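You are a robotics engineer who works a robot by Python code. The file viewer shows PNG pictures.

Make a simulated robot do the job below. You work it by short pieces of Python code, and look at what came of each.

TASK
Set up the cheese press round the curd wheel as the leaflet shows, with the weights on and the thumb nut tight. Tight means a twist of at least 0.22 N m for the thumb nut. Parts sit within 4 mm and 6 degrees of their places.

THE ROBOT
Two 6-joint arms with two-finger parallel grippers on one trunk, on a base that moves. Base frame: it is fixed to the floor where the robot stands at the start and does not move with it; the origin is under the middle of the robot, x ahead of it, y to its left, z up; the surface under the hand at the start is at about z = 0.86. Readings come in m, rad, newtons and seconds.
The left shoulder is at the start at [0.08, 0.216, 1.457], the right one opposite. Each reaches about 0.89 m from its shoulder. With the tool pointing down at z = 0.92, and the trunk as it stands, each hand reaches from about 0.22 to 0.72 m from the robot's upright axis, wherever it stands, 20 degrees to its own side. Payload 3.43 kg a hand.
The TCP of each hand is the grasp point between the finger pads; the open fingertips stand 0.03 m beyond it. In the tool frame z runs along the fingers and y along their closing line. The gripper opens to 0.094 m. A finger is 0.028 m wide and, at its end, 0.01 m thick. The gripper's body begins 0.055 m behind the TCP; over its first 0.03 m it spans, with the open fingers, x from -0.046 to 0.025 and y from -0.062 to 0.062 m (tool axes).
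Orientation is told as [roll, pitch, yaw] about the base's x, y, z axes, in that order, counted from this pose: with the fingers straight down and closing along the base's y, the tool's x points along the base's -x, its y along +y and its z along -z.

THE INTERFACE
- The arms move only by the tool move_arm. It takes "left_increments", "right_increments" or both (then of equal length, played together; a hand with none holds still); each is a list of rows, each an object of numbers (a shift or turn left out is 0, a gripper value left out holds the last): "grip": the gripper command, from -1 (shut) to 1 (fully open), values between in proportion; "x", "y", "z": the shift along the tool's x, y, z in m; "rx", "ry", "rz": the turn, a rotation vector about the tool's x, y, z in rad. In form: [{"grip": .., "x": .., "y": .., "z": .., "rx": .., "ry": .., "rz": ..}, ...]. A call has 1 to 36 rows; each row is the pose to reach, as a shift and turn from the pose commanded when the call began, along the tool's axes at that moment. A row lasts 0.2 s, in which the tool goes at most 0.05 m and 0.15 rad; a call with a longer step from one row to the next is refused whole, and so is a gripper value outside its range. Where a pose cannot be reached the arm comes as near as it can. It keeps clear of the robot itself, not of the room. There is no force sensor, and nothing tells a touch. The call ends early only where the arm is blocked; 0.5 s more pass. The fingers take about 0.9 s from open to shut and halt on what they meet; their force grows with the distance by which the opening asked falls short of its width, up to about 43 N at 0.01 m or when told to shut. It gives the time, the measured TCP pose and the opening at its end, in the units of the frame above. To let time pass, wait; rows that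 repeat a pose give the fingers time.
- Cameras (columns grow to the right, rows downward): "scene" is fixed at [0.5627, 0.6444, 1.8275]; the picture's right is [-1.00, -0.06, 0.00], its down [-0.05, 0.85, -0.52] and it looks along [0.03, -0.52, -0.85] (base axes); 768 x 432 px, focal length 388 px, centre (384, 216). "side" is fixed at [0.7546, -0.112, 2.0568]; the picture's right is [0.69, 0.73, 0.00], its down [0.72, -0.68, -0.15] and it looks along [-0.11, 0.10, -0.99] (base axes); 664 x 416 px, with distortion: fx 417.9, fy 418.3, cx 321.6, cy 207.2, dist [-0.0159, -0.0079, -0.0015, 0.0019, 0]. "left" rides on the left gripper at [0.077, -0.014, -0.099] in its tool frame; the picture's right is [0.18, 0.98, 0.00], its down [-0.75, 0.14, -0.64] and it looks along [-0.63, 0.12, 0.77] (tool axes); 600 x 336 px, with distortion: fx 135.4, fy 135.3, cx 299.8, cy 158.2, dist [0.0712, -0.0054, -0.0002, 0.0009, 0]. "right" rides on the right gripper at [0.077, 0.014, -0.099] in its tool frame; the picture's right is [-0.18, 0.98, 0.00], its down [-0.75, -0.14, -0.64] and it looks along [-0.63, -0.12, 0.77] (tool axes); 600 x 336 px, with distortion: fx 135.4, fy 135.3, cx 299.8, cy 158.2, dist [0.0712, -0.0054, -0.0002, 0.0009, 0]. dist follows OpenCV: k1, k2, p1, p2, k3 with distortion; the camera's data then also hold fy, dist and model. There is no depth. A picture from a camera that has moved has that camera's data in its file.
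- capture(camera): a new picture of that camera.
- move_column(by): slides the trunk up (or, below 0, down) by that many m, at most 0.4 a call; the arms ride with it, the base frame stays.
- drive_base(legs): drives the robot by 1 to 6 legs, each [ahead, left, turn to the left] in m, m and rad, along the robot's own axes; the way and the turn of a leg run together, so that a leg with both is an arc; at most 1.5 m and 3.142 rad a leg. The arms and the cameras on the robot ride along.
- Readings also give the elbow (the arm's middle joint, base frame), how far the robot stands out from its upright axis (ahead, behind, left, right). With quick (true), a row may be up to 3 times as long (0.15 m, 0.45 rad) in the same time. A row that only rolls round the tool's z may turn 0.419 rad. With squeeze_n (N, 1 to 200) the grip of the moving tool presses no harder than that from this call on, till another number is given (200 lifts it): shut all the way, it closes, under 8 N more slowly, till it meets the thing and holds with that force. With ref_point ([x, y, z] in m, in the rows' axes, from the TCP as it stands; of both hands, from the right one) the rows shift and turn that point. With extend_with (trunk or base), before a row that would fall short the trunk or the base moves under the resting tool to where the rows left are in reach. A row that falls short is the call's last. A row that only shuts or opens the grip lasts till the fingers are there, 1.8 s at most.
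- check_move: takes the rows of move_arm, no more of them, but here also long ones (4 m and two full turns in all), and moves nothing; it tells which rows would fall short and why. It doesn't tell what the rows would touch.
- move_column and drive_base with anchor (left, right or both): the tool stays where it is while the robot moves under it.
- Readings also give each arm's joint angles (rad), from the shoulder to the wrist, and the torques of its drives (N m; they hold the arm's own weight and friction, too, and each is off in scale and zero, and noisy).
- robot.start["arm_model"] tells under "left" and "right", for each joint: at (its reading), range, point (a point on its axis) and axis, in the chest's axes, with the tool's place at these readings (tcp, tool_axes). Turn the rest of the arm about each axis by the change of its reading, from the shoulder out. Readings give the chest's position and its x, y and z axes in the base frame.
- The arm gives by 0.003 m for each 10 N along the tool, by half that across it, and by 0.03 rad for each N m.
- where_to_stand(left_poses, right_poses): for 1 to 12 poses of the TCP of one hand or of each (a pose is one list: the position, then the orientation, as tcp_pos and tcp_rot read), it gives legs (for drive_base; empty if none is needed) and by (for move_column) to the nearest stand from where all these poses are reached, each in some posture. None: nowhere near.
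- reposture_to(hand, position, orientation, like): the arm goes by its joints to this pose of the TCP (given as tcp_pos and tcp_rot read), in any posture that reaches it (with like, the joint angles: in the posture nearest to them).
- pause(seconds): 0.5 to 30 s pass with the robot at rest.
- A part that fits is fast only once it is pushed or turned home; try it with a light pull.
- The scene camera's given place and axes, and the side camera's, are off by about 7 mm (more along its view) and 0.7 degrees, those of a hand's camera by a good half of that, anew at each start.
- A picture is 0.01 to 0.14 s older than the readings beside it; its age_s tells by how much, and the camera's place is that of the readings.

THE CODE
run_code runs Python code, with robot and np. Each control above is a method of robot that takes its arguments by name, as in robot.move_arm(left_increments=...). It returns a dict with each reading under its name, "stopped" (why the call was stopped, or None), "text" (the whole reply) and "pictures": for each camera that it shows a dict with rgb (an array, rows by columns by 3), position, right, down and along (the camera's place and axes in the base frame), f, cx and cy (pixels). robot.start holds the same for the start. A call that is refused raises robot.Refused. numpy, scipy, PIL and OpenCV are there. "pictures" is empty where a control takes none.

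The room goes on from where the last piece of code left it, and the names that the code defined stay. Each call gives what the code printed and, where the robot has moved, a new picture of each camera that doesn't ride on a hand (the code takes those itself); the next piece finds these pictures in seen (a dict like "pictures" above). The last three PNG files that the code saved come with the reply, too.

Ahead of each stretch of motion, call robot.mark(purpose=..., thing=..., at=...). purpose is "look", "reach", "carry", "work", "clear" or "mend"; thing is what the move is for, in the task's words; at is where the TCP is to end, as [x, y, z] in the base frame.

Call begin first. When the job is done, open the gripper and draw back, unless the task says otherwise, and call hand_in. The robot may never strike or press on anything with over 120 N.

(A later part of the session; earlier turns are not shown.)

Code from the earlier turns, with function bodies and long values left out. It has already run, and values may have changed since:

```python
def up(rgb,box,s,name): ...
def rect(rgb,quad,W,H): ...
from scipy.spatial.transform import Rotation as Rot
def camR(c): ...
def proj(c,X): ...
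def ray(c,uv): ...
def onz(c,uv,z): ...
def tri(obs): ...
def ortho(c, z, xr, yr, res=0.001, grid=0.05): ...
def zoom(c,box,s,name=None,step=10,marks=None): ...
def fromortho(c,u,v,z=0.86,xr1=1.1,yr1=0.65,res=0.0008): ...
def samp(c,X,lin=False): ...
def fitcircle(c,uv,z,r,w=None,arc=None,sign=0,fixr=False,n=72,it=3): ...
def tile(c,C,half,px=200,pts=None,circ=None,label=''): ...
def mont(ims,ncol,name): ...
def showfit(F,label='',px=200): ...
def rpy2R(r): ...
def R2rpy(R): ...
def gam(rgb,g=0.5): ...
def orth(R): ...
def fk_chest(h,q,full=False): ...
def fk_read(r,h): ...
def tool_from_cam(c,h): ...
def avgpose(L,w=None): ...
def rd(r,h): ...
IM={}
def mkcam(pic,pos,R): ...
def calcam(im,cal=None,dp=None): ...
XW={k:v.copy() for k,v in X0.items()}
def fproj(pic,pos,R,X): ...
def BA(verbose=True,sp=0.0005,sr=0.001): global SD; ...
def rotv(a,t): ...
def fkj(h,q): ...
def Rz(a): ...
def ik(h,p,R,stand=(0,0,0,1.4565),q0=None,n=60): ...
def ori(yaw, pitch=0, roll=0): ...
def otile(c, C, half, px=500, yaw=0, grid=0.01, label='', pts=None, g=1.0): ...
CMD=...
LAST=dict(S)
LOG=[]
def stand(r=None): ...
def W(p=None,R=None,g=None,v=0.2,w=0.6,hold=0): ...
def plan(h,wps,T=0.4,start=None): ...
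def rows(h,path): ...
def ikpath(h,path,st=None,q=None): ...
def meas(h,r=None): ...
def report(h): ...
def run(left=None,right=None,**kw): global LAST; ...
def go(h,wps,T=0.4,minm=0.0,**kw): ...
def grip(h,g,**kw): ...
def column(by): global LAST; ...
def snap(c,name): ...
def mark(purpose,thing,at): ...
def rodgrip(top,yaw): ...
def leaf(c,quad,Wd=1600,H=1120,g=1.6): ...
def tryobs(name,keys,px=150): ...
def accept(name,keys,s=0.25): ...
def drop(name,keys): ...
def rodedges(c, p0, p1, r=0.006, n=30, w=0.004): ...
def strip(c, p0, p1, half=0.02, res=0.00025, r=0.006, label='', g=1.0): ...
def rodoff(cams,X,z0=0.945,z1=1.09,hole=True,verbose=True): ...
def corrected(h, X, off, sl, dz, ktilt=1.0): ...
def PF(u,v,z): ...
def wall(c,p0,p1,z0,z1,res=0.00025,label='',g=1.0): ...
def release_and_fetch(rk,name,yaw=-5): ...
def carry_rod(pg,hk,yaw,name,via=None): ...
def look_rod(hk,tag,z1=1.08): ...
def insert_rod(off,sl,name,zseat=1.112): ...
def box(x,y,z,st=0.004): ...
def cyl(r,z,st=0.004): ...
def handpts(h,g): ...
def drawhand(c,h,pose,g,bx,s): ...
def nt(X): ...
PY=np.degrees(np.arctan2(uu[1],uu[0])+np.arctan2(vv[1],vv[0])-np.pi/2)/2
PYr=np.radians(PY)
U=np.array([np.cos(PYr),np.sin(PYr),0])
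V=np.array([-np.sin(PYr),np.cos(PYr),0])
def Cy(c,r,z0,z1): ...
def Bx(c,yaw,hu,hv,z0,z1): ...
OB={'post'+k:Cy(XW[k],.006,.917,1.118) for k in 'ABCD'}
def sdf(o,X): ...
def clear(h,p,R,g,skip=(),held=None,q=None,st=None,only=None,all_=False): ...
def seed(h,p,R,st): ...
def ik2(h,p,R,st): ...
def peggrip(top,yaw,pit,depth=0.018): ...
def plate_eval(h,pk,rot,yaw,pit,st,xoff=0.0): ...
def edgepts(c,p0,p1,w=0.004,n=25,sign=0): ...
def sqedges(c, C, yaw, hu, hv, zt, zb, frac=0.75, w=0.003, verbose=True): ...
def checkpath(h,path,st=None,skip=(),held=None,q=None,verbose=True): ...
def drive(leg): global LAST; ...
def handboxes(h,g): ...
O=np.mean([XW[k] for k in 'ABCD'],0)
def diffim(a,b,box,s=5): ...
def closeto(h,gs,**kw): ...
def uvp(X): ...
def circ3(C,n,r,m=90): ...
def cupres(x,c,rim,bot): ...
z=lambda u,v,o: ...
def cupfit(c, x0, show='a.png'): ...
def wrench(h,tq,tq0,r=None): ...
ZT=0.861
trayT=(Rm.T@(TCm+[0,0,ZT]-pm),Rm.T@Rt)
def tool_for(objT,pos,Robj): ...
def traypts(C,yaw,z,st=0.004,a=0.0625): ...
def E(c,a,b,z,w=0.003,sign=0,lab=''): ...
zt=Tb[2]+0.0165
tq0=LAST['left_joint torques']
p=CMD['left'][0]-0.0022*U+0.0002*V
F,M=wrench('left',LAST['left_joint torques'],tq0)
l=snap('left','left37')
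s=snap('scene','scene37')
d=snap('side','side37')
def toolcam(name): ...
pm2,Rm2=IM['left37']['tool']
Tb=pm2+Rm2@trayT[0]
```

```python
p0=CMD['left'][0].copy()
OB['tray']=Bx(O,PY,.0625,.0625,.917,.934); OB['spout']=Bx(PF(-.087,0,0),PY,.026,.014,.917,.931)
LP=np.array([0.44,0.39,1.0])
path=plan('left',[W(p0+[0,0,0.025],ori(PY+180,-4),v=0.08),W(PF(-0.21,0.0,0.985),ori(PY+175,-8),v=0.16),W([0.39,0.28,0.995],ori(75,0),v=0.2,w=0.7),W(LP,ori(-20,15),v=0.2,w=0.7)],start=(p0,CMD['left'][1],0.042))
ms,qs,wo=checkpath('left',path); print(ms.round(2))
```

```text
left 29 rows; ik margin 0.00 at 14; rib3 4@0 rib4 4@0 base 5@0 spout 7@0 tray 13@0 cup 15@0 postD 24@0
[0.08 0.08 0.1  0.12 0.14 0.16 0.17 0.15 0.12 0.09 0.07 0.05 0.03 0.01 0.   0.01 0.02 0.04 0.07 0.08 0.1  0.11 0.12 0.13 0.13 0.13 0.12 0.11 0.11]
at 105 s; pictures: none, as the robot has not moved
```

```python
def ori2(yaw,lean,az): return Rz(np.radians(az))@rotv([0,1.,0],-np.radians(lean))@Rz(-np.radians(az))@ori(yaw)
path=plan('left',[W(p0+[0,0,0.025],ori(PY+180,-4),v=0.08),W(PF(-0.205,0.0,0.985),ori2(PY+175,10,-20),v=0.16),W([0.40,0.28,0.995],ori2(70,13,0),v=0.2,w=0.7),W(LP,ori(-5,15),v=0.2,w=0.7)],start=(p0,CMD['left'][1],0.042))
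ms,qs,wo=checkpath('left',path); assert ms.min()>0.05
mark('clear','drip tray',LP)
grip('left',0.042)
run(left=path)
l=snap('left','left38'); s=snap('scene','scene38'); d=snap('side','side38'); r=snap('right','right38')
mont([otile(c,PF(0,0,0.9335),0.16,600,PY,0.01,g=.8,label=n,pts=np.vstack([traypts(O,PY+180,0.9335)])) for c,n in ((l,'left'),(s,'scene'),(d,'side'))],3,'b.png')
zoom(l,(0,0,600,250),3,'a.png',step=0)
print('side'); E(d,(.063,.025),(.063,.055),.917,lab='tray back');E(d,(-.0625,.02),(-.0625,.055),.9335,lab='tray front');E(d,(-.05,.0625),(.055,.0625),.9335,lab='tray left')
print('scene'); E(s,(.025,.0625),(.055,.0625),.917,lab='tray left');E(s,(.063,-.04),(.063,.055),.9335,lab='tray back');E(s,(-.05,-.0625),(.055,-.0625),.9335,lab='tray right')
```

```text
left 27 rows; ik margin 0.08 at 0; rib3 4@0 rib4 4@0 base 5@0 spout 7@0 tray 13@0 cup 15@0 postD 24@0
left t=105.8 tcp [0.5048 0.115  0.949 ] err mm [ 1.1 -0.2  0.7] mrad [0.5 5.8 2.9] w 0.0428 tq [-1.17, 10.6, 1.27, 9.09, 0.0, -0.17, -0.01] chest z 1.4532
left t=109.9 tcp [0.4044 0.2931 0.9954] err mm [-35.6 -96.9  -4.6] mrad [-260.4   43.2 1131.4] w 0.0428 tq [-1.46, 2.52, 1.03, 8.71, -0.05, 0.61, 0.03] chest z 1.4532
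side
  tray back    u 62.8 v 40.0 ang -1.41 rms 0.17
  tray front   u -60.1 v 37.5 ang 0.37 rms 0.06
  tray left    u 2.5 v 60.7 ang 0.29 rms 0.36
scene
  tray left    u 40.0 v 60.8 ang -0.70 rms 0.14
  tray back    u 61.4 v 7.5 ang 0.57 rms 0.40
  tray right   u 2.5 v -61.8 ang 0.22 rms 0.44
at 110 s; pictures: scene, side, b.png, a.png
```

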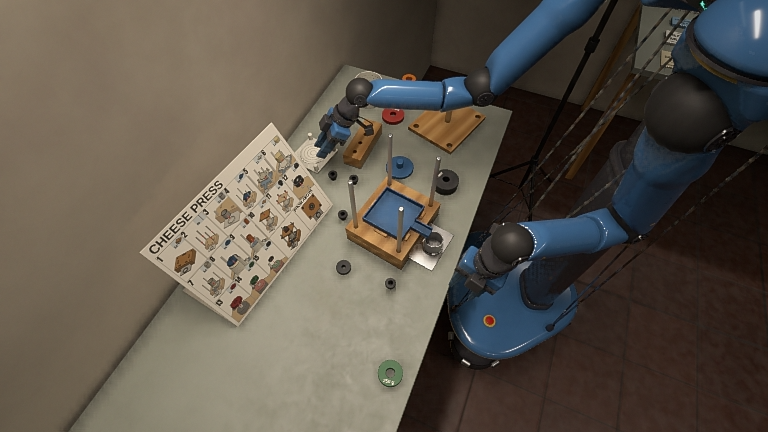

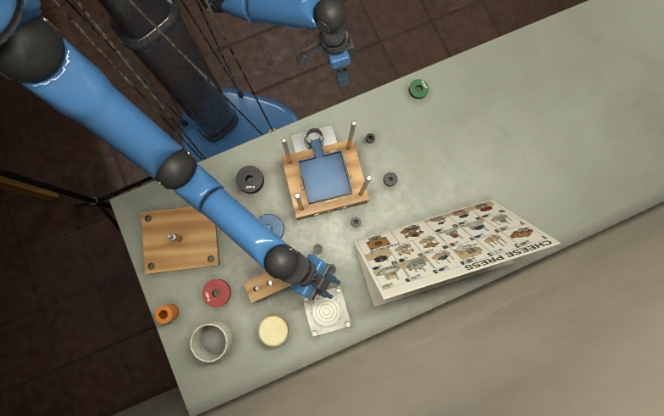

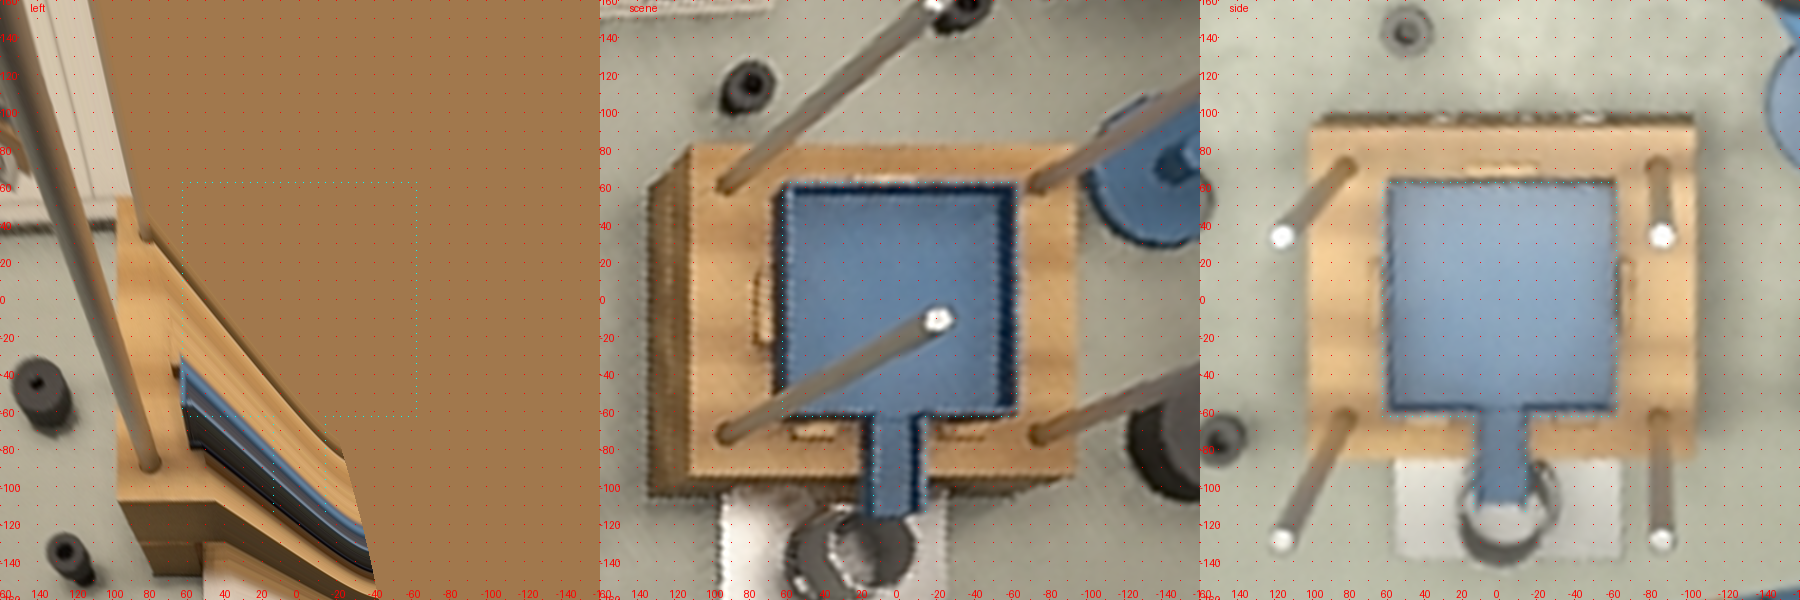

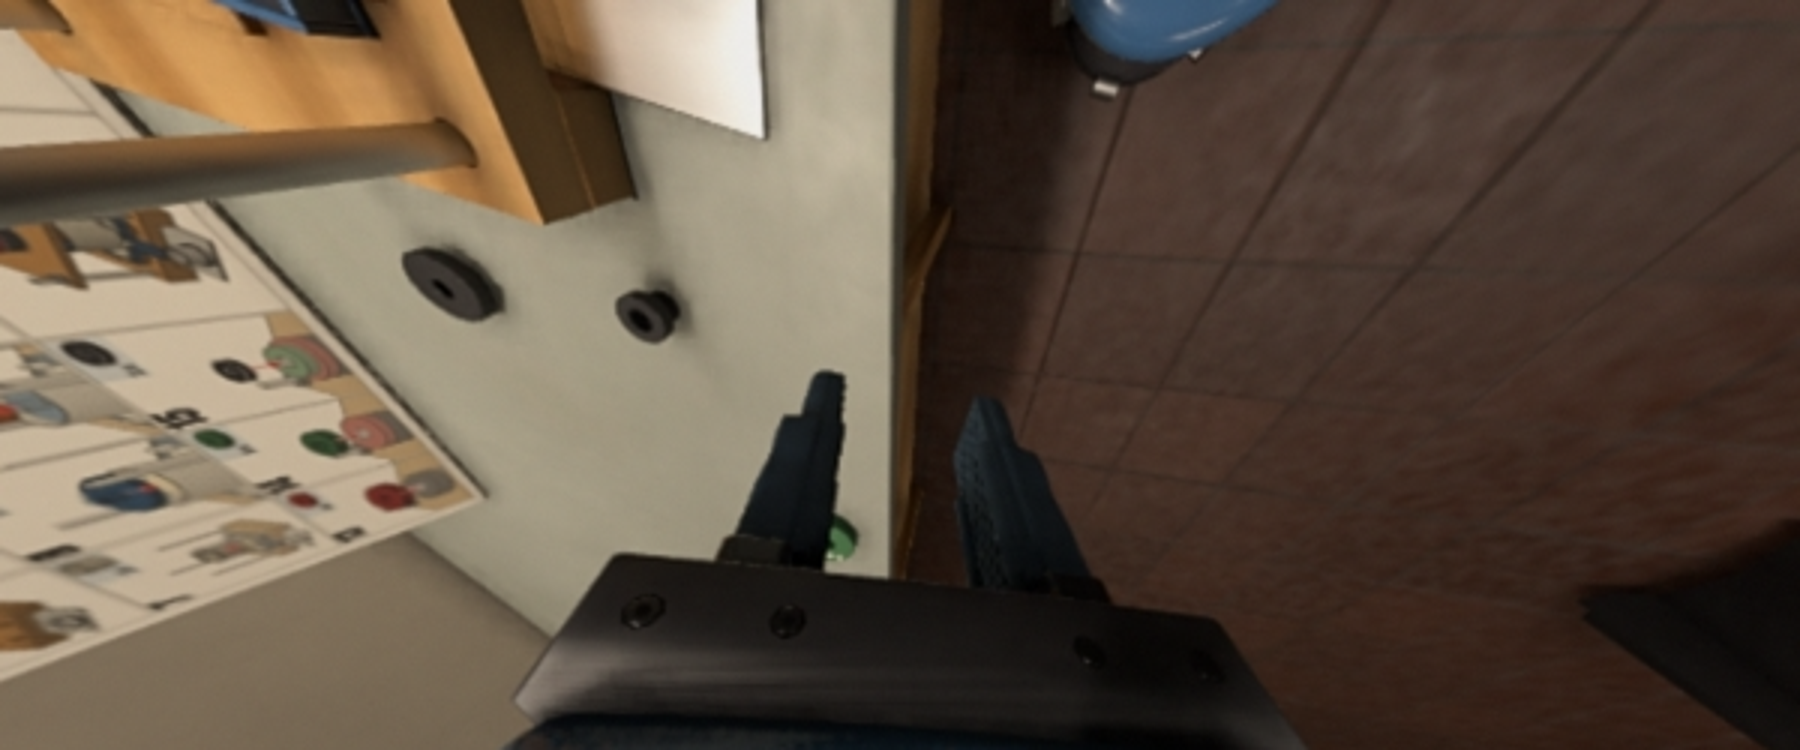

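```python
print(LAST['text']); print([k for k in LAST])
pm,Rm=meas('left')
for i,(p,R,g) in enumerate(path): 
    if 14<i<24: print(i,np.round((pm-p)*1e3,1),np.round(Rot.from_matrix(Rm@R.T).as_rotvec()*1e3),qs[i].round(2))
```

```text
t: 109.9
left_tcp_pos: [0.4043, 0.2939, 0.9955]
left_tcp_rot: [-0.199, -0.107, 1.087]
left_gripper_width: 0.0428
left_joint angles: [0.396, -0.405, 0.0, 2.375, 0.089, -1.759, 0.705]
left_joint torques: [-1.46, 2.52, 1.03, 8.71, -0.05, 0.61, 0.03]
left_elbow: [0.0764, 0.1728, 1.1024]
left hand out of reach, approached as far as the arm can: row 18 (row 18: the arm would meet the robot's body; short by 0.008 m and 0.087 rad)
right_tcp_pos: [0.7972, -0.1271, 0.9679]
right_tcp_rot: [-0.001, -0.61, 0.301]
right_gripper_width: 0.0303
right_joint angles: [-0.103, 0.45, 0.0, 1.22, 0.127, -1.072, -0.223]
right_joint torques: [-0.04, 18.13, -1.58, 7.6, 0.13, 0.69, -0.03]
right_elbow: [0.3659, -0.1938, 1.1404]
left joints allow a turn about the tool's z of: [3.665, -2.269]
trunk travel left (down, up): [-0.784, 0.056]
robot x, y, heading: [0.0938, -0.0011, 0.002]
stands out: [0.735, 0.377, 0.341, 0.304]
chest position: [0.0961, -0.0002, 1.4532]
chest axes: [[1.0, 0.0016, -0.0002], [-0.0016, 1.0, 0.0], [0.0002, 0.0, 1.0]]
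['stopped', 'text', 't', 'left_tcp_pos', 'left_tcp_rot', 'left_gripper_width', 'left_joint angles', 'left_joint torques', 'left_elbow', 'left hand out of reach, approached as far as the arm can', 'right_tcp_pos', 'right_tcp_rot', 'right_gripper_width', 'right_joint angles', 'right_joint torques', 'right_elbow', "left joints allow a turn about the tool's z of", 'trunk travel left (down, up)', 'robot x, y, heading', 'stands out', 'chest position', 'chest axes', 'pictures']
15 [ 3.8 16.7  0.8] [  43.   -3. -185.] [ 0.33 -0.43  0.    2.39  0.07 -1.75  0.96]
16 [1.5 5.5 0.1] [ 13.   3. -54.] [ 0.38 -0.42  0.    2.38  0.09 -1.75  0.78]
17 [-2.5 -5.8 -0.4] [-17.   8.  77.] [ 0.42 -0.39  0.    2.37  0.1  -1.76  0.6 ]
18 [ -6.6 -17.2  -0.9] [-48.  12. 209.] [ 0.47 -0.37  0.    2.35  0.11 -1.77  0.43]
19 [-10.7 -28.5  -1.4] [-78.  17. 340.] [ 0.51 -0.34  0.    2.33  0.12 -1.78  0.25]
20 [-14.9 -39.9  -2. ] [-108.   21.  472.] [ 0.55 -0.31  0.    2.32  0.14 -1.79  0.09]
21 [-19.  -51.2  -2.5] [-139.   26.  603.] [ 0.58 -0.29  0.    2.29  0.15 -1.8  -0.08]
22 [-23.1 -62.6  -3. ] [-169.   30.  734.] [ 0.62 -0.26  0.    2.27  0.16 -1.81 -0.24]
23 [-27.3 -73.9  -3.5] [-199.   34.  866.] [ 0.65 -0.23  0.    2.25  0.17 -1.82 -0.4 ]
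at 110 s; pictures: none, as the robot has not moved
```

```python
def sync(h):
    p,R=meas(h); CMD[h][0]=p; CMD[h][1]=R
sync('left')
pm,Rm=meas('right'); print(pm-CMD['right'][0],Rot.from_matrix(Rm@CMD['right'][1].T).as_rotvec())
def run(left=None,right=None,check=True,**kw):
    global LAST
    paths={h:list(p) for h,p in (('left',left),('right',right)) if p is not None}
    n=max(len(p) for p in paths.values())
    for h in paths: paths[h]+= [paths[h][-1]]*(n-len(paths[h]))
    for a in range(0,n,36):
        args={h+'_increments':rows(h,p[a:a+36]) for h,p in paths.items()}
        if check:
            ck=robot.check_move(**args)
            if 'every row is in reach' not in ck['text'] or len(ck['text'])>60: print(ck['text']); raise RuntimeError('check_move')
        r=robot.move_arm(**args,**kw); LAST=r
        for h,p in paths.items(): CMD[h]=list(p[a:a+36][-1]); LOG.append((h,list(CMD[h]),{k:v for k,v in r.items() if k!='pictures'}))
        if r['stopped'] or any('out of reach' in k for k in r):
            print('STOPPED',r['text'])
            for h in paths: report(h)
            raise RuntimeError('stopped')
    for h in paths: report(h)
    return r
def peggrip2(top,yaw,pit,depth=0.0175,xo=0.008):
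    R=ori(yaw,pit); dd=depth-(0.014-xo)*np.sin(np.radians(pit))
    return np.array(top)-[0,0,dd]-R[:,2]*0.03-R[:,0]*xo,R
DC=np.mean([XW[k] for k in ('p1','p2','p3','p4')],0)
a=XW['p1']+XW['p2']-XW['p3']-XW['p4']; b=XW['p1']+XW['p4']-XW['p2']-XW['p3']
DY=np.degrees(np.arctan2(a[1],a[0])+np.arctan2(b[1],b[0])-np.pi/2)/2; print(DC,DY)
st=stand()
for pit in (33,36,39):
  for yaw in (15,18,21):
    for xo in (0.004,0.008):
        p,R=peggrip2(XW['p4'],yaw,pit,xo=xo); p2,R2=peggrip2(PF(-.047,.047,0.949),yaw+PY-DY,pit,xo=xo); q2,m2=ik2('right',p2,R2,st)
        c=clear('right',p2,R2,0.023,q=q2,st=st,all_=True); c1=clear('right',p,R,0.027,all_=True)
        print(pit,yaw,xo,{k:round(c[k]*1e3) for k in ('postC','postD','tray','cup','base')},{k:round(c1[k]*1e3) for k in ('rack','u4','u3','disc','drain')},round(ik2('right',p,R,st)[1],2))
```

```text
[ 0.0017  0.0007 -0.0014] [-0.001   0.0004  0.0016]
[ 0.8523 -0.1796  0.8898] -28.345019414483133
33 15 0.004 {'postC': 21, 'postD': 7, 'tray': -3, 'cup': 60, 'base': 14} {'rack': 23, 'u4': 16, 'u3': 60, 'disc': 1, 'drain': 4} 0.46
33 15 0.008 {'postC': 19, 'postD': 5, 'tray': -3, 'cup': 63, 'base': 14} {'rack': 23, 'u4': 18, 'u3': 59, 'disc': 1, 'drain': 4} 0.43
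33 18 0.004 {'postC': 16, 'postD': 8, 'tray': -3, 'cup': 59, 'base': 14} {'rack': 23, 'u4': 14, 'u3': 65, 'disc': 1, 'drain': 4} 0.45
33 18 0.008 {'postC': 14, 'postD': 6, 'tray': -3, 'cup': 62, 'base': 14} {'rack': 23, 'u4': 17, 'u3': 63, 'disc': 0, 'drain': 4} 0.42
33 21 0.004 {'postC': 11, 'postD': 9, 'tray': -3, 'cup': 58, 'base': 14} {'rack': 23, 'u4': 13, 'u3': 66, 'disc': 0, 'drain': 4} 0.44
33 21 0.008 {'postC': 9, 'postD': 7, 'tray': -3, 'cup': 61, 'base': 14} {'rack': 23, 'u4': 16, 'u3': 67, 'disc': 0, 'drain': 4} 0.41
36 15 0.004 {'postC': 25, 'postD': 8, 'tray': -3, 'cup': 59, 'base': 14} {'rack': 15, 'u4': 15, 'u3': 56, 'disc': 1, 'drain': 4} 0.51
36 15 0.008 {'postC': 24, 'postD': 6, 'tray': -3, 'cup': 62, 'base': 14} {'rack': 15, 'u4': 17, 'u3': 55, 'disc': 1, 'drain': 4} 0.48
36 18 0.004 {'postC': 20, 'postD': 9, 'tray': -3, 'cup': 59, 'base': 14} {'rack': 15, 'u4': 14, 'u3': 61, 'disc': 1, 'drain': 4} 0.5
36 18 0.008 {'postC': 18, 'postD': 7, 'tray': -3, 'cup': 61, 'base': 14} {'rack': 15, 'u4': 16, 'u3': 59, 'disc': 0, 'drain': 4} 0.47
36 21 0.004 {'postC': 15, 'postD': 10, 'tray': -3, 'cup': 58, 'base': 14} {'rack': 15, 'u4': 13, 'u3': 62, 'disc': 0, 'drain': 4} 0.49
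36 21 0.008 {'postC': 13, 'postD': 8, 'tray': -3, 'cup': 60, 'base': 14} {'rack': 15, 'u4': 15, 'u3': 63, 'disc': 0, 'drain': 4} 0.46
39 15 0.004 {'postC': 23, 'postD': 9, 'tray': -3, 'cup': 59, 'base': 14} {'rack': 8, 'u4': 14, 'u3': 52, 'disc': 1, 'drain': 4} 0.55
39 15 0.008 {'postC': 24, 'postD': 7, 'tray': -3, 'cup': 61, 'base': 14} {'rack': 8, 'u4': 16, 'u3': 51, 'disc': 1, 'drain': 4} 0.52
39 18 0.004 {'postC': 20, 'postD': 10, 'tray': -3, 'cup': 58, 'base': 14} {'rack': 8, 'u4': 13, 'u3': 57, 'disc': 1, 'drain': 4} 0.54
39 18 0.008 {'postC': 22, 'postD': 8, 'tray': -3, 'cup': 60, 'base': 14} {'rack': 8, 'u4': 15, 'u3': 56, 'disc': 0, 'drain': 4} 0.51
39 21 0.004 {'postC': 18, 'postD': 12, 'tray': -3, 'cup': 57, 'base': 14} {'rack': 8, 'u4': 12, 'u3': 58, 'disc': 0, 'drain': 4} 0.52
39 21 0.008 {'postC': 17, 'postD': 9, 'tray': -3, 'cup': 59, 'base': 14} {'rack': 8, 'u4': 14, 'u3': 60, 'disc': 0, 'drain': 4} 0.5
at 110 s; pictures: none, as the robot has not moved
```

```python
CMD['right'][0]=CMD['right'][0]+[0.0022,0.0006,-0.0016]
PP,RP=peggrip2(XW['p4'],20,37,0.0165,0.006)
pr=plan('right',[W(PP+[0,0,0.035],RP,v=0.08),W(PP+[0,0,0.02],v=0.05)]); pr=[(p,R,0.026) for p,R,g in pr]
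pl=plan('left',[W([0.44,0.345,1.0],ori2(40,14,10),v=0.1,w=0.6),W([0.48,0.40,1.0],ori(0,15),v=0.15,w=0.65)]); pl=[(p,R,0.042) for p,R,g in pl]
checkpath('right',pr);checkpath('left',pl)
mark('reach','drain plate',PP)
run(left=pl,right=pr)
r=snap('right','right39')
F=fitcircle(r,XW['p4'],XW['p4'][2],0.0065,w=0.003); print(F['C'],XW['p4'],F['r'])
p,R=IM['right39']['tool']; print('peg in tool',R.T@(F['C']-p),'planned',RP.T@(XW['p4']-PP-[0,0,0.02]))
mont([zoom(r,(170,40,370,190),4),showfit(F,px=400)],2,'a.png')
```

```text
right 6 rows; ik margin 0.61 at 5; p4 9@5 disc 21@5 drain 25@5 u4 29@5 table 33@5 rack 34@5 leaf2 52@4
left 11 rows; ik margin 0.19 at 10; table 107@10 green 113@10 cup 131@0 base 147@0 postD 147@0 spout 147@0 u1 148@5
left t=112.3 tcp [0.4808 0.3983 0.9994] err mm [ 0.8 -1.7 -0.6] mrad [1.3 3.8 1.1] w 0.0428 tq [-0.99, 8.58, 0.94, 8.78, 0.02, 0.37, 0.1] chest z 1.4532
right t=112.3 tcp [ 0.8203 -0.1188  0.9271] err mm [-0.4  1.7  1.4] mrad [-3.2  1.2  1.4] w 0.0265 tq [-0.03, 19.32, -1.63, 7.48, 0.16, 0.7, -0.07] chest z 1.4532
[ 0.8346 -0.1157  0.8898] [ 0.8332 -0.1159  0.8898] 0.007453733668166857
peg in tool [ 0.0102 -0.0016  0.0382] planned [0.011  0.     0.0366]
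at 112 s; pictures: scene, side, a.png
```

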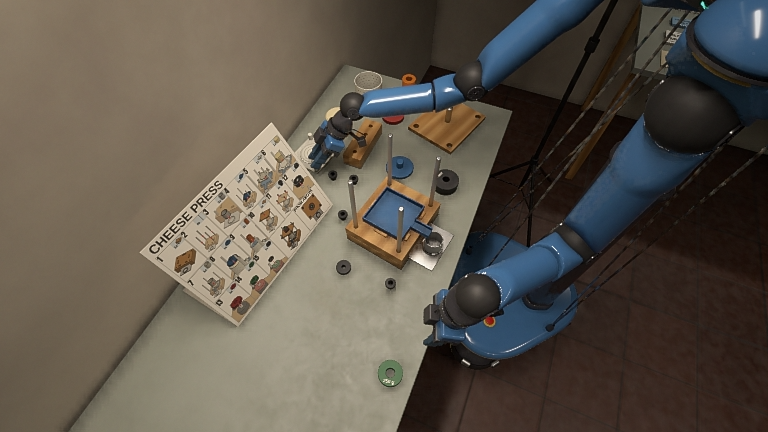

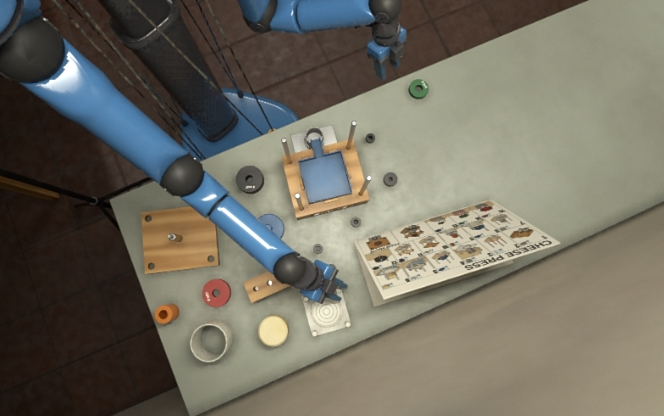

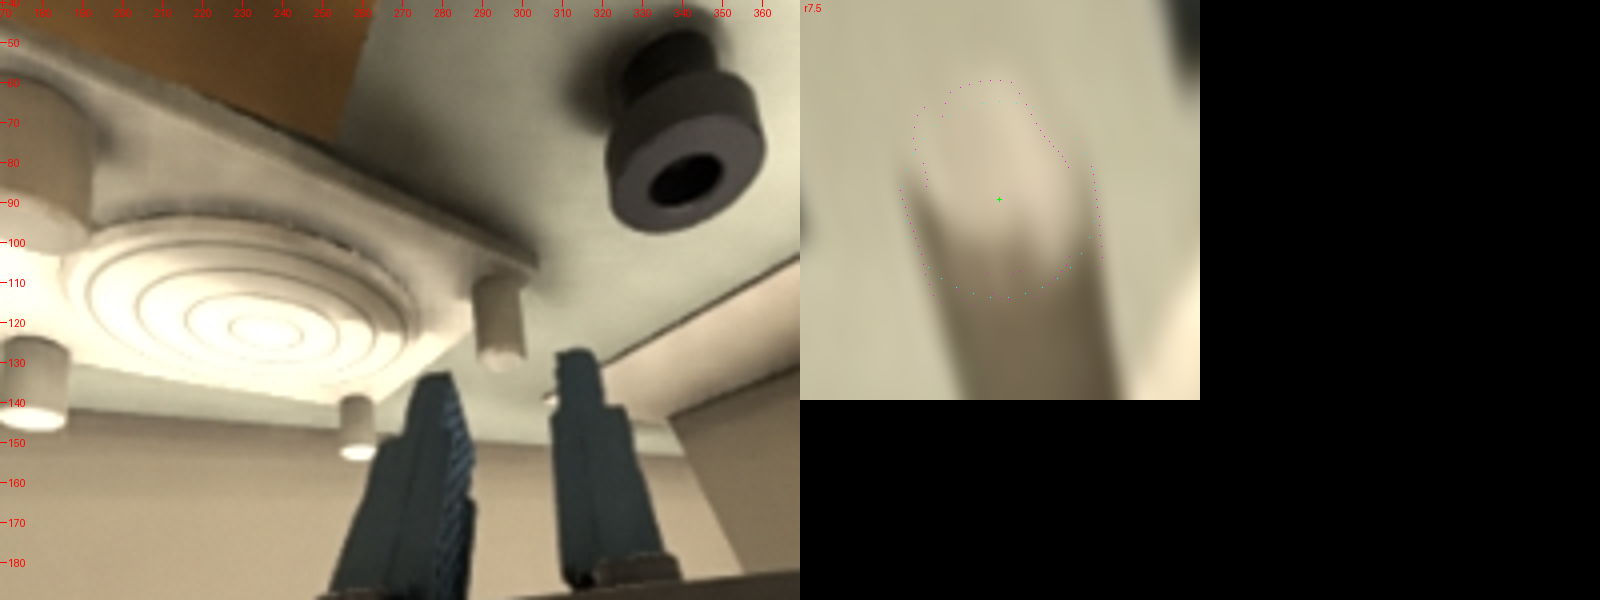

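```python
pg=PP-0.0013*RP[:,1]-[0,0,0.001]
go('right',[W(pg,v=0.04)])
r0=snap('right','right40')
closeto('right',[0.019,0.015,0.011,0.003])
r=snap('right','right41'); d=snap('side','side41'); s=snap('scene','scene41')
mont([zoom(r0,(150,50,350,190),4),zoom(r,(150,50,350,190),4)],2,'a.png')
for n in ('right40','right41'):
    for k in ('p2','p3'):
        F=fitcircle(calcam(IM[n]),XW[k],XW[k][2],0.0065,w=0.004); print(n,k,(F['C']-XW[k])*1e3)
mont([otile(d,np.array([DC[0],DC[1],0.868]),0.08,600,DY),otile(s,np.array([DC[0],DC[1],0.868]),0.08,600,DY)],2,'b.png')
```

```text
right t=113.7 tcp [ 0.821  -0.1212  0.9052] err mm [-0.2  0.5  0.5] mrad [-2.6  1.3  2.1] w 0.0265 tq [-0.54, 19.64, -2.07, 7.57, 0.18, 0.75, -0.03] chest z 1.4532
right t=115.9 tcp [ 0.8208 -0.121   0.9056] err mm [-0.3  0.6  0.9] mrad [-2.6  1.2  2.1] w 0.013 tq [0.06, 18.07, -1.93, 6.27, 0.18, 0.57, -0.08] chest z 1.4533
right40 p2 [ 5.7549 -1.7612  0.    ]
right40 p3 [ 4.4918 -1.8364  0.    ]
right41 p2 [ 6.6229 -2.837   0.    ]
right41 p3 [-0.8139  0.9868  0.    ]
at 116 s; pictures: scene, side, a.png, b.png
```

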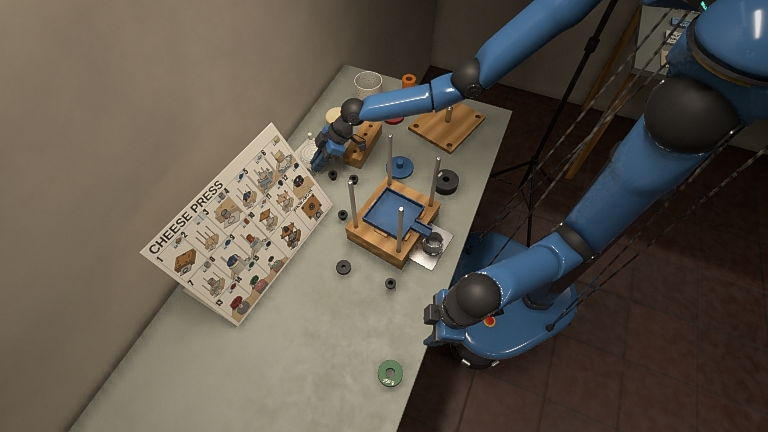

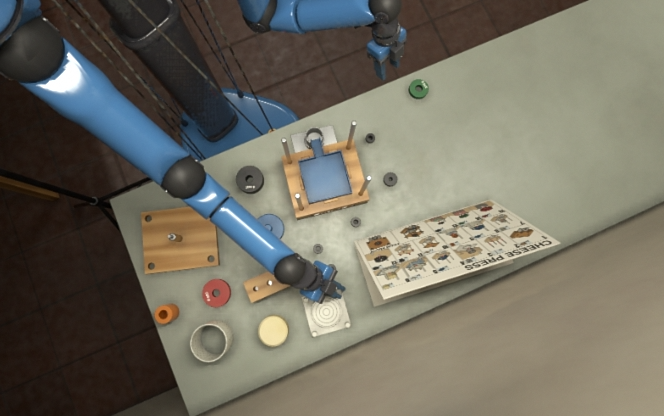

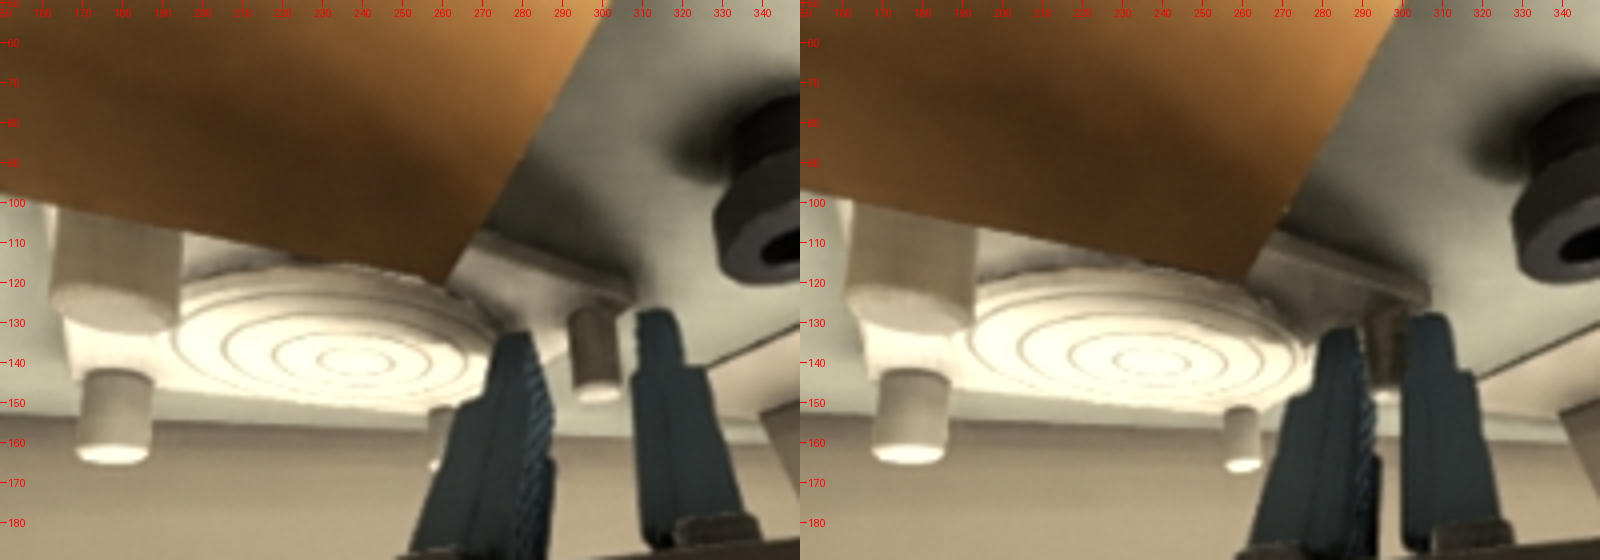

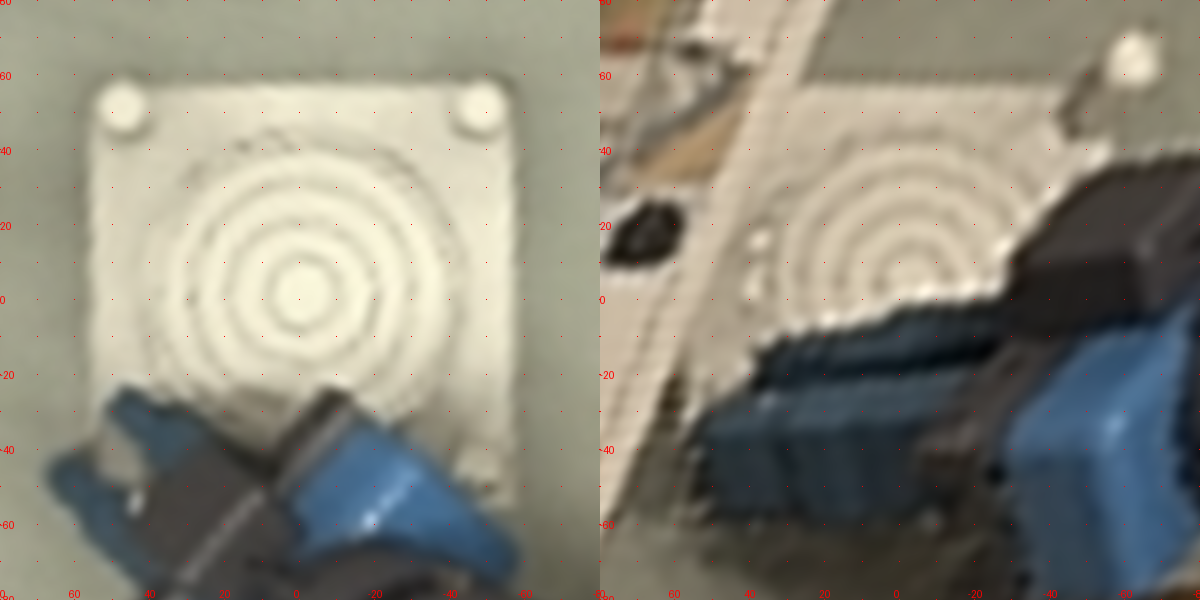

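```python
pm,Rm=IM['right41']['tool']; Rd=Rz(np.radians(DY)); DCm=np.array([DC[0],DC[1],ZT])-0.001*RP[:,1]
drT=(Rm.T@(DCm-pm),Rm.T@Rd)
Q=np.vstack([box((-.056,.056),(-.056,.056),(0,.011))]+[cyl(.0065,(.007,.029))+[a*.047,b*.047,0] for a in (-1,1) for b in (-1,1)])
heldD=drT[0]+Q@drT[1].T
pf,Rf=tool_for(drT,PF(0,0,0.920),Rz(PYr)); print(pf,uvp(pf))
p0=CMD['right'][0].copy(); sh=0.003*U-0.007*V
wps=[W(p0+[0,0,0.045],v=0.08),W([0.775,-0.11,1.08],v=0.2),W([0.715,-0.075,1.185],Rf,v=0.2),W([pf[0]+sh[0],pf[1]+sh[1],1.195],v=0.2),W([pf[0]+sh[0],pf[1]+sh[1],1.17],v=0.08)]
path=plan('right',wps); SK=('drain','disc','p1','p2','p3','p4')
ms,qs,wo=checkpath('right',path,skip=SK,held=heldD); print({k:(round(v[0]*1e3),v[1]) for k,v in wo.items() if 'post' in k})
assert min(v[0] for k,v in wo.items() if 'post' in k or 'leaf' in k)>0.012
mark('carry','drain plate',pf)
run(right=path)
r=snap('right','right42'); d=snap('side','side42'); s=snap('scene','scene42')
mont([zoom(calcam(IM['right41']),(150,50,350,190),4),zoom(r,(150,50,350,190),4)],2,'a.png')
pm,Rm=IM['right42']['tool']; Xd=pm+Rm@drT[0]; print(uvp(Xd),Xd[2])
def sqpts(C,yaw,a,z,st=0.005):
    t=np.linspace(-a,a,int(2*a/st)+1); Q=np.vstack([np.c_[t,0*t+s_] for s_ in (-a,a)]+[np.c_[0*t+s_,t] for s_ in (-a,a)])
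    return np.c_[Q@Rz(np.radians(yaw))[:2,:2].T+C[:2],np.full(len(Q),z)]
mont([otile(c,PF(0,0,Xd[2]+0.007),0.11,700,PY,0.01,pts=sqpts(Xd,PY,.056,0)) for c in (d,s)],2,'b.png')
```

```text
[0.5501 0.1313 0.9649] [-56.7  37.2]
right 20 rows; ik margin 0.13 at 16; held-table 4@0 table 16@0 rack 17@0 held-postB 19@19 held-postC 22@19 u4 22@0 held-postA 32@19
{'postA': (81, 14), 'held-postA': (32, 19), 'postB': (72, 8), 'held-postB': (19, 19), 'postC': (87, 14), 'held-postC': (22, 19), 'postD': (41, 19), 'held-postD': (34, 19)}
right t=120.3 tcp [0.5484 0.1242 1.1696] err mm [-0.9  0.5 -0.4] mrad [4.5 2.4 4.7] w 0.013 tq [0.46, 16.02, -1.65, 5.86, -0.23, 0.92, -0.12] chest z 1.4532
[ 1.7 -7.3] 1.1244748316934405
at 120 s; pictures: scene, side, a.png, b.png
```

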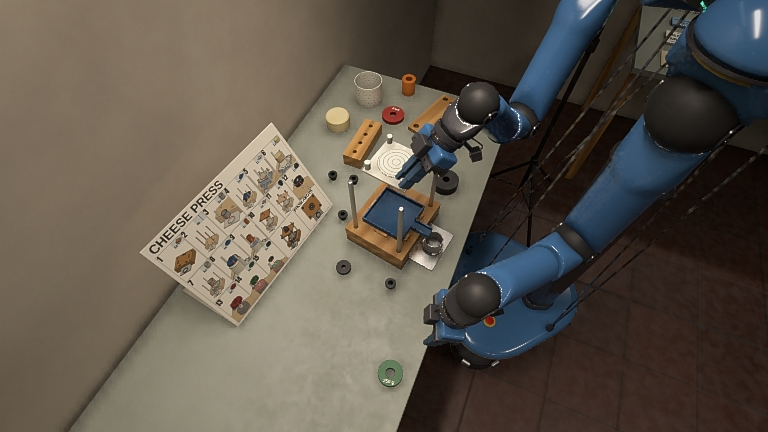

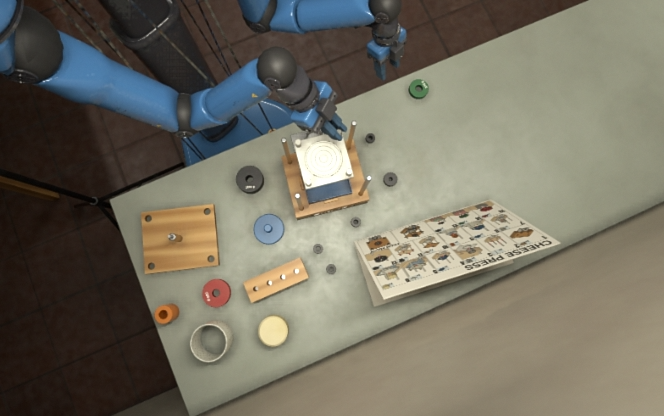

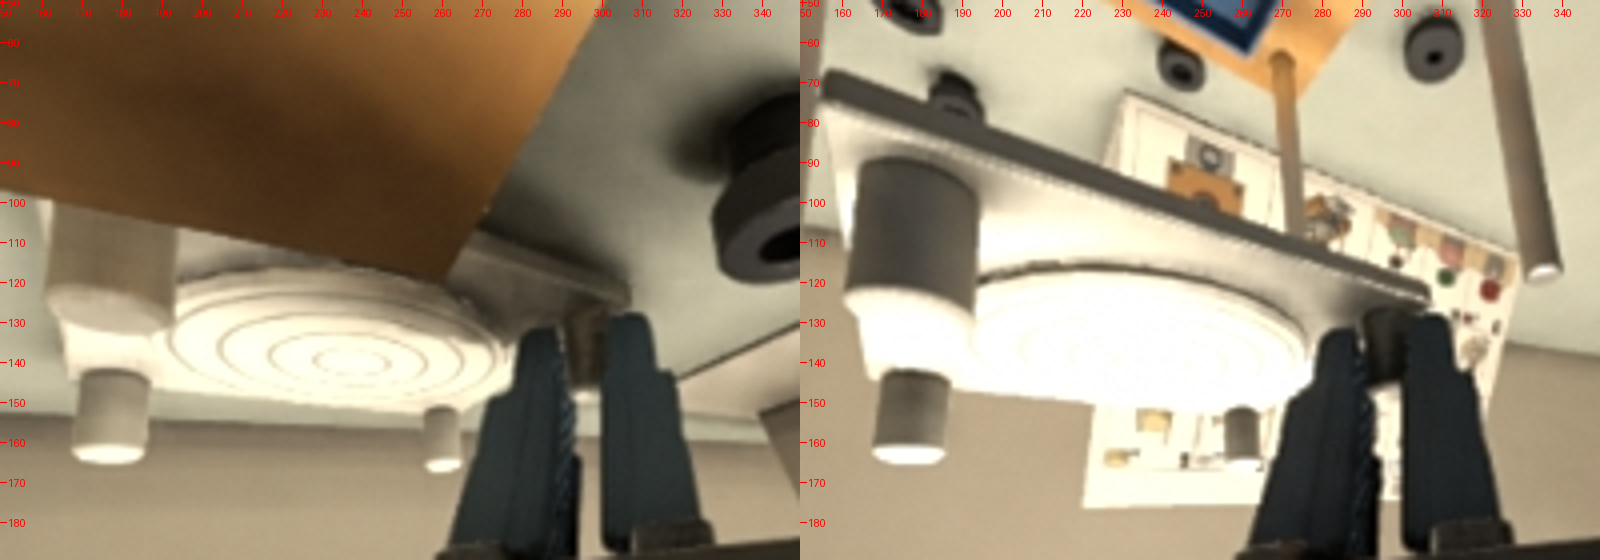

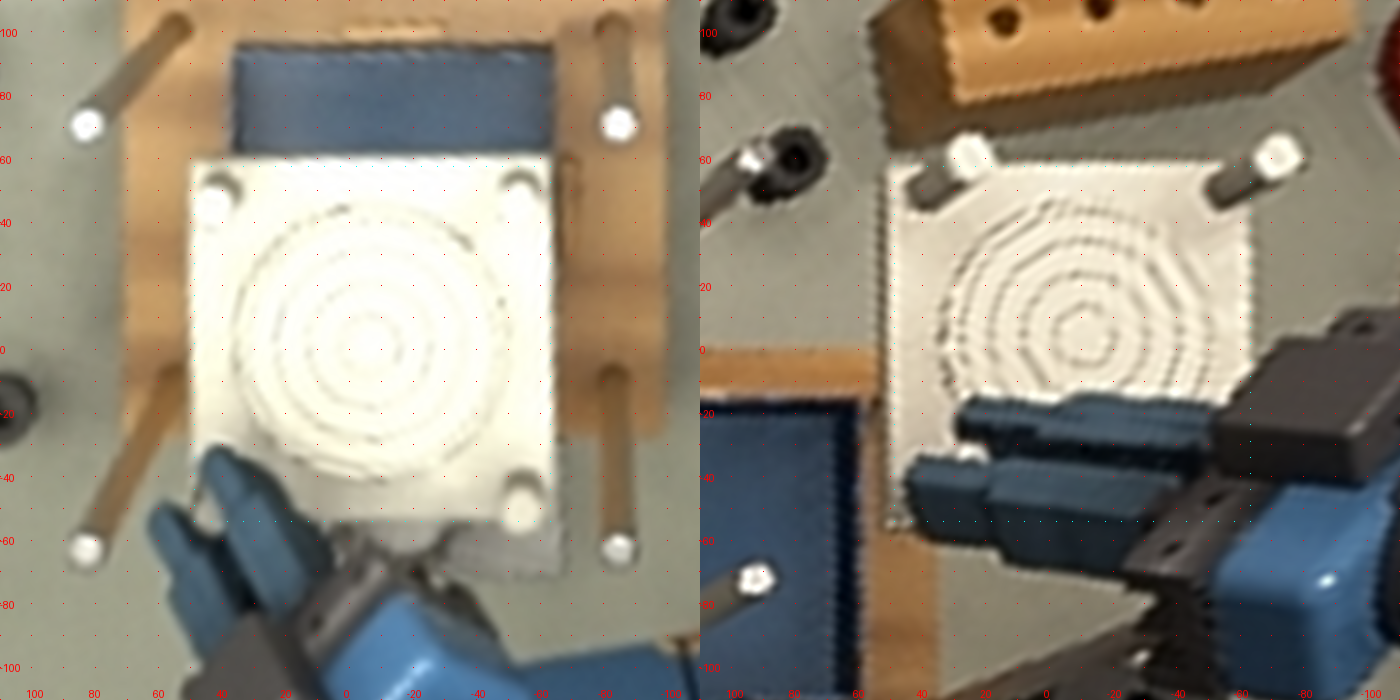

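```python
wps=[W([pf[0]+sh[0],pf[1]+sh[1],1.01],v=0.14),W(pf+[0,0,0.028]-0.001*V-0.0005*U,v=0.06),W(pf+[0,0,0.02]-0.001*V-0.0005*U,v=0.04)]
path=plan('right',wps); ms,qs,wo=checkpath('right',path,skip=SK,held=heldD); print({k:(round(v[0]*1e3),v[1]) for k,v in wo.items() if 'post' in k})
assert min(v[0] for k,v in wo.items() if 'post' in k)>0.008
run(right=path)
r=snap('right','right43'); d=snap('side','side43'); s=snap('scene','scene43')
pm,Rm=IM['right43']['tool']; Xd=pm+Rm@drT[0]; print(uvp(Xd),Xd[2],np.degrees(Rot.from_matrix(Rm@drT[1]@Rz(PYr).T).as_rotvec()))
zoom(r,(100,0,450,200),4,'a.png')
mont([otile(c,PF(0,0,Xd[2]+0.007),0.1,700,PY,0.01,pts=sqpts(O,PY,.056,0)) for c in (d,s)],2,'b.png')
zt=Xd[2]+0.007
print('side'); E(d,(.056,-.035),(.056,.035),Xd[2],lab='back');E(d,(-.02,.056),(.04,.056),zt,lab='left');E(d,(-.03,-.056),(.04,-.056),Xd[2],lab='right')
print('scene'); E(s,(.056,-.035),(.056,.035),zt,lab='back');E(s,(-.02,.056),(.04,.056),zt,w=.002,sign=-1,lab='left');E(s,(-.02,-.056),(.035,-.056),zt,lab='right')
```

```text
right 11 rows; ik margin 0.21 at 0; held-tray 6@10 held-spout 10@10 postC 15@5 postD 17@9 held-postB 18@5 held-rib2 18@10 tray 18@10
{'postA': (96, 2), 'held-postA': (26, 9), 'postB': (109, 5), 'held-postB': (18, 5), 'postC': (15, 5), 'held-postC': (20, 5), 'postD': (17, 9), 'held-postD': (26, 9)}
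right t=122.9 tcp [0.5487 0.1295 0.9847] err mm [-0.5 -1.2 -0.2] mrad [-3.5  0.5  5. ] w 0.013 tq [0.25, 14.05, -1.63, 8.04, -0.45, 0.87, -0.12] chest z 1.4532
[-0.5 -2.4] 0.9397529259768771 [-0.1738  0.0684  0.3075]
side
  back         u 55.8 v 0.0 ang 0.49 rms 0.07
  left         u 10.0 v 54.7 ang -0.00 rms 0.11
  right        u 5.0 v -58.5 ang 0.13 rms 0.02
scene
  back         u 56.1 v 0.0 ang 0.88 rms 0.17
  left         u 10.0 v 55.4 ang -0.99 rms 0.42
  right        u 7.5 v -58.5 ang 0.01 rms 0.02
at 123 s; pictures: scene, side, a.png, b.png
```

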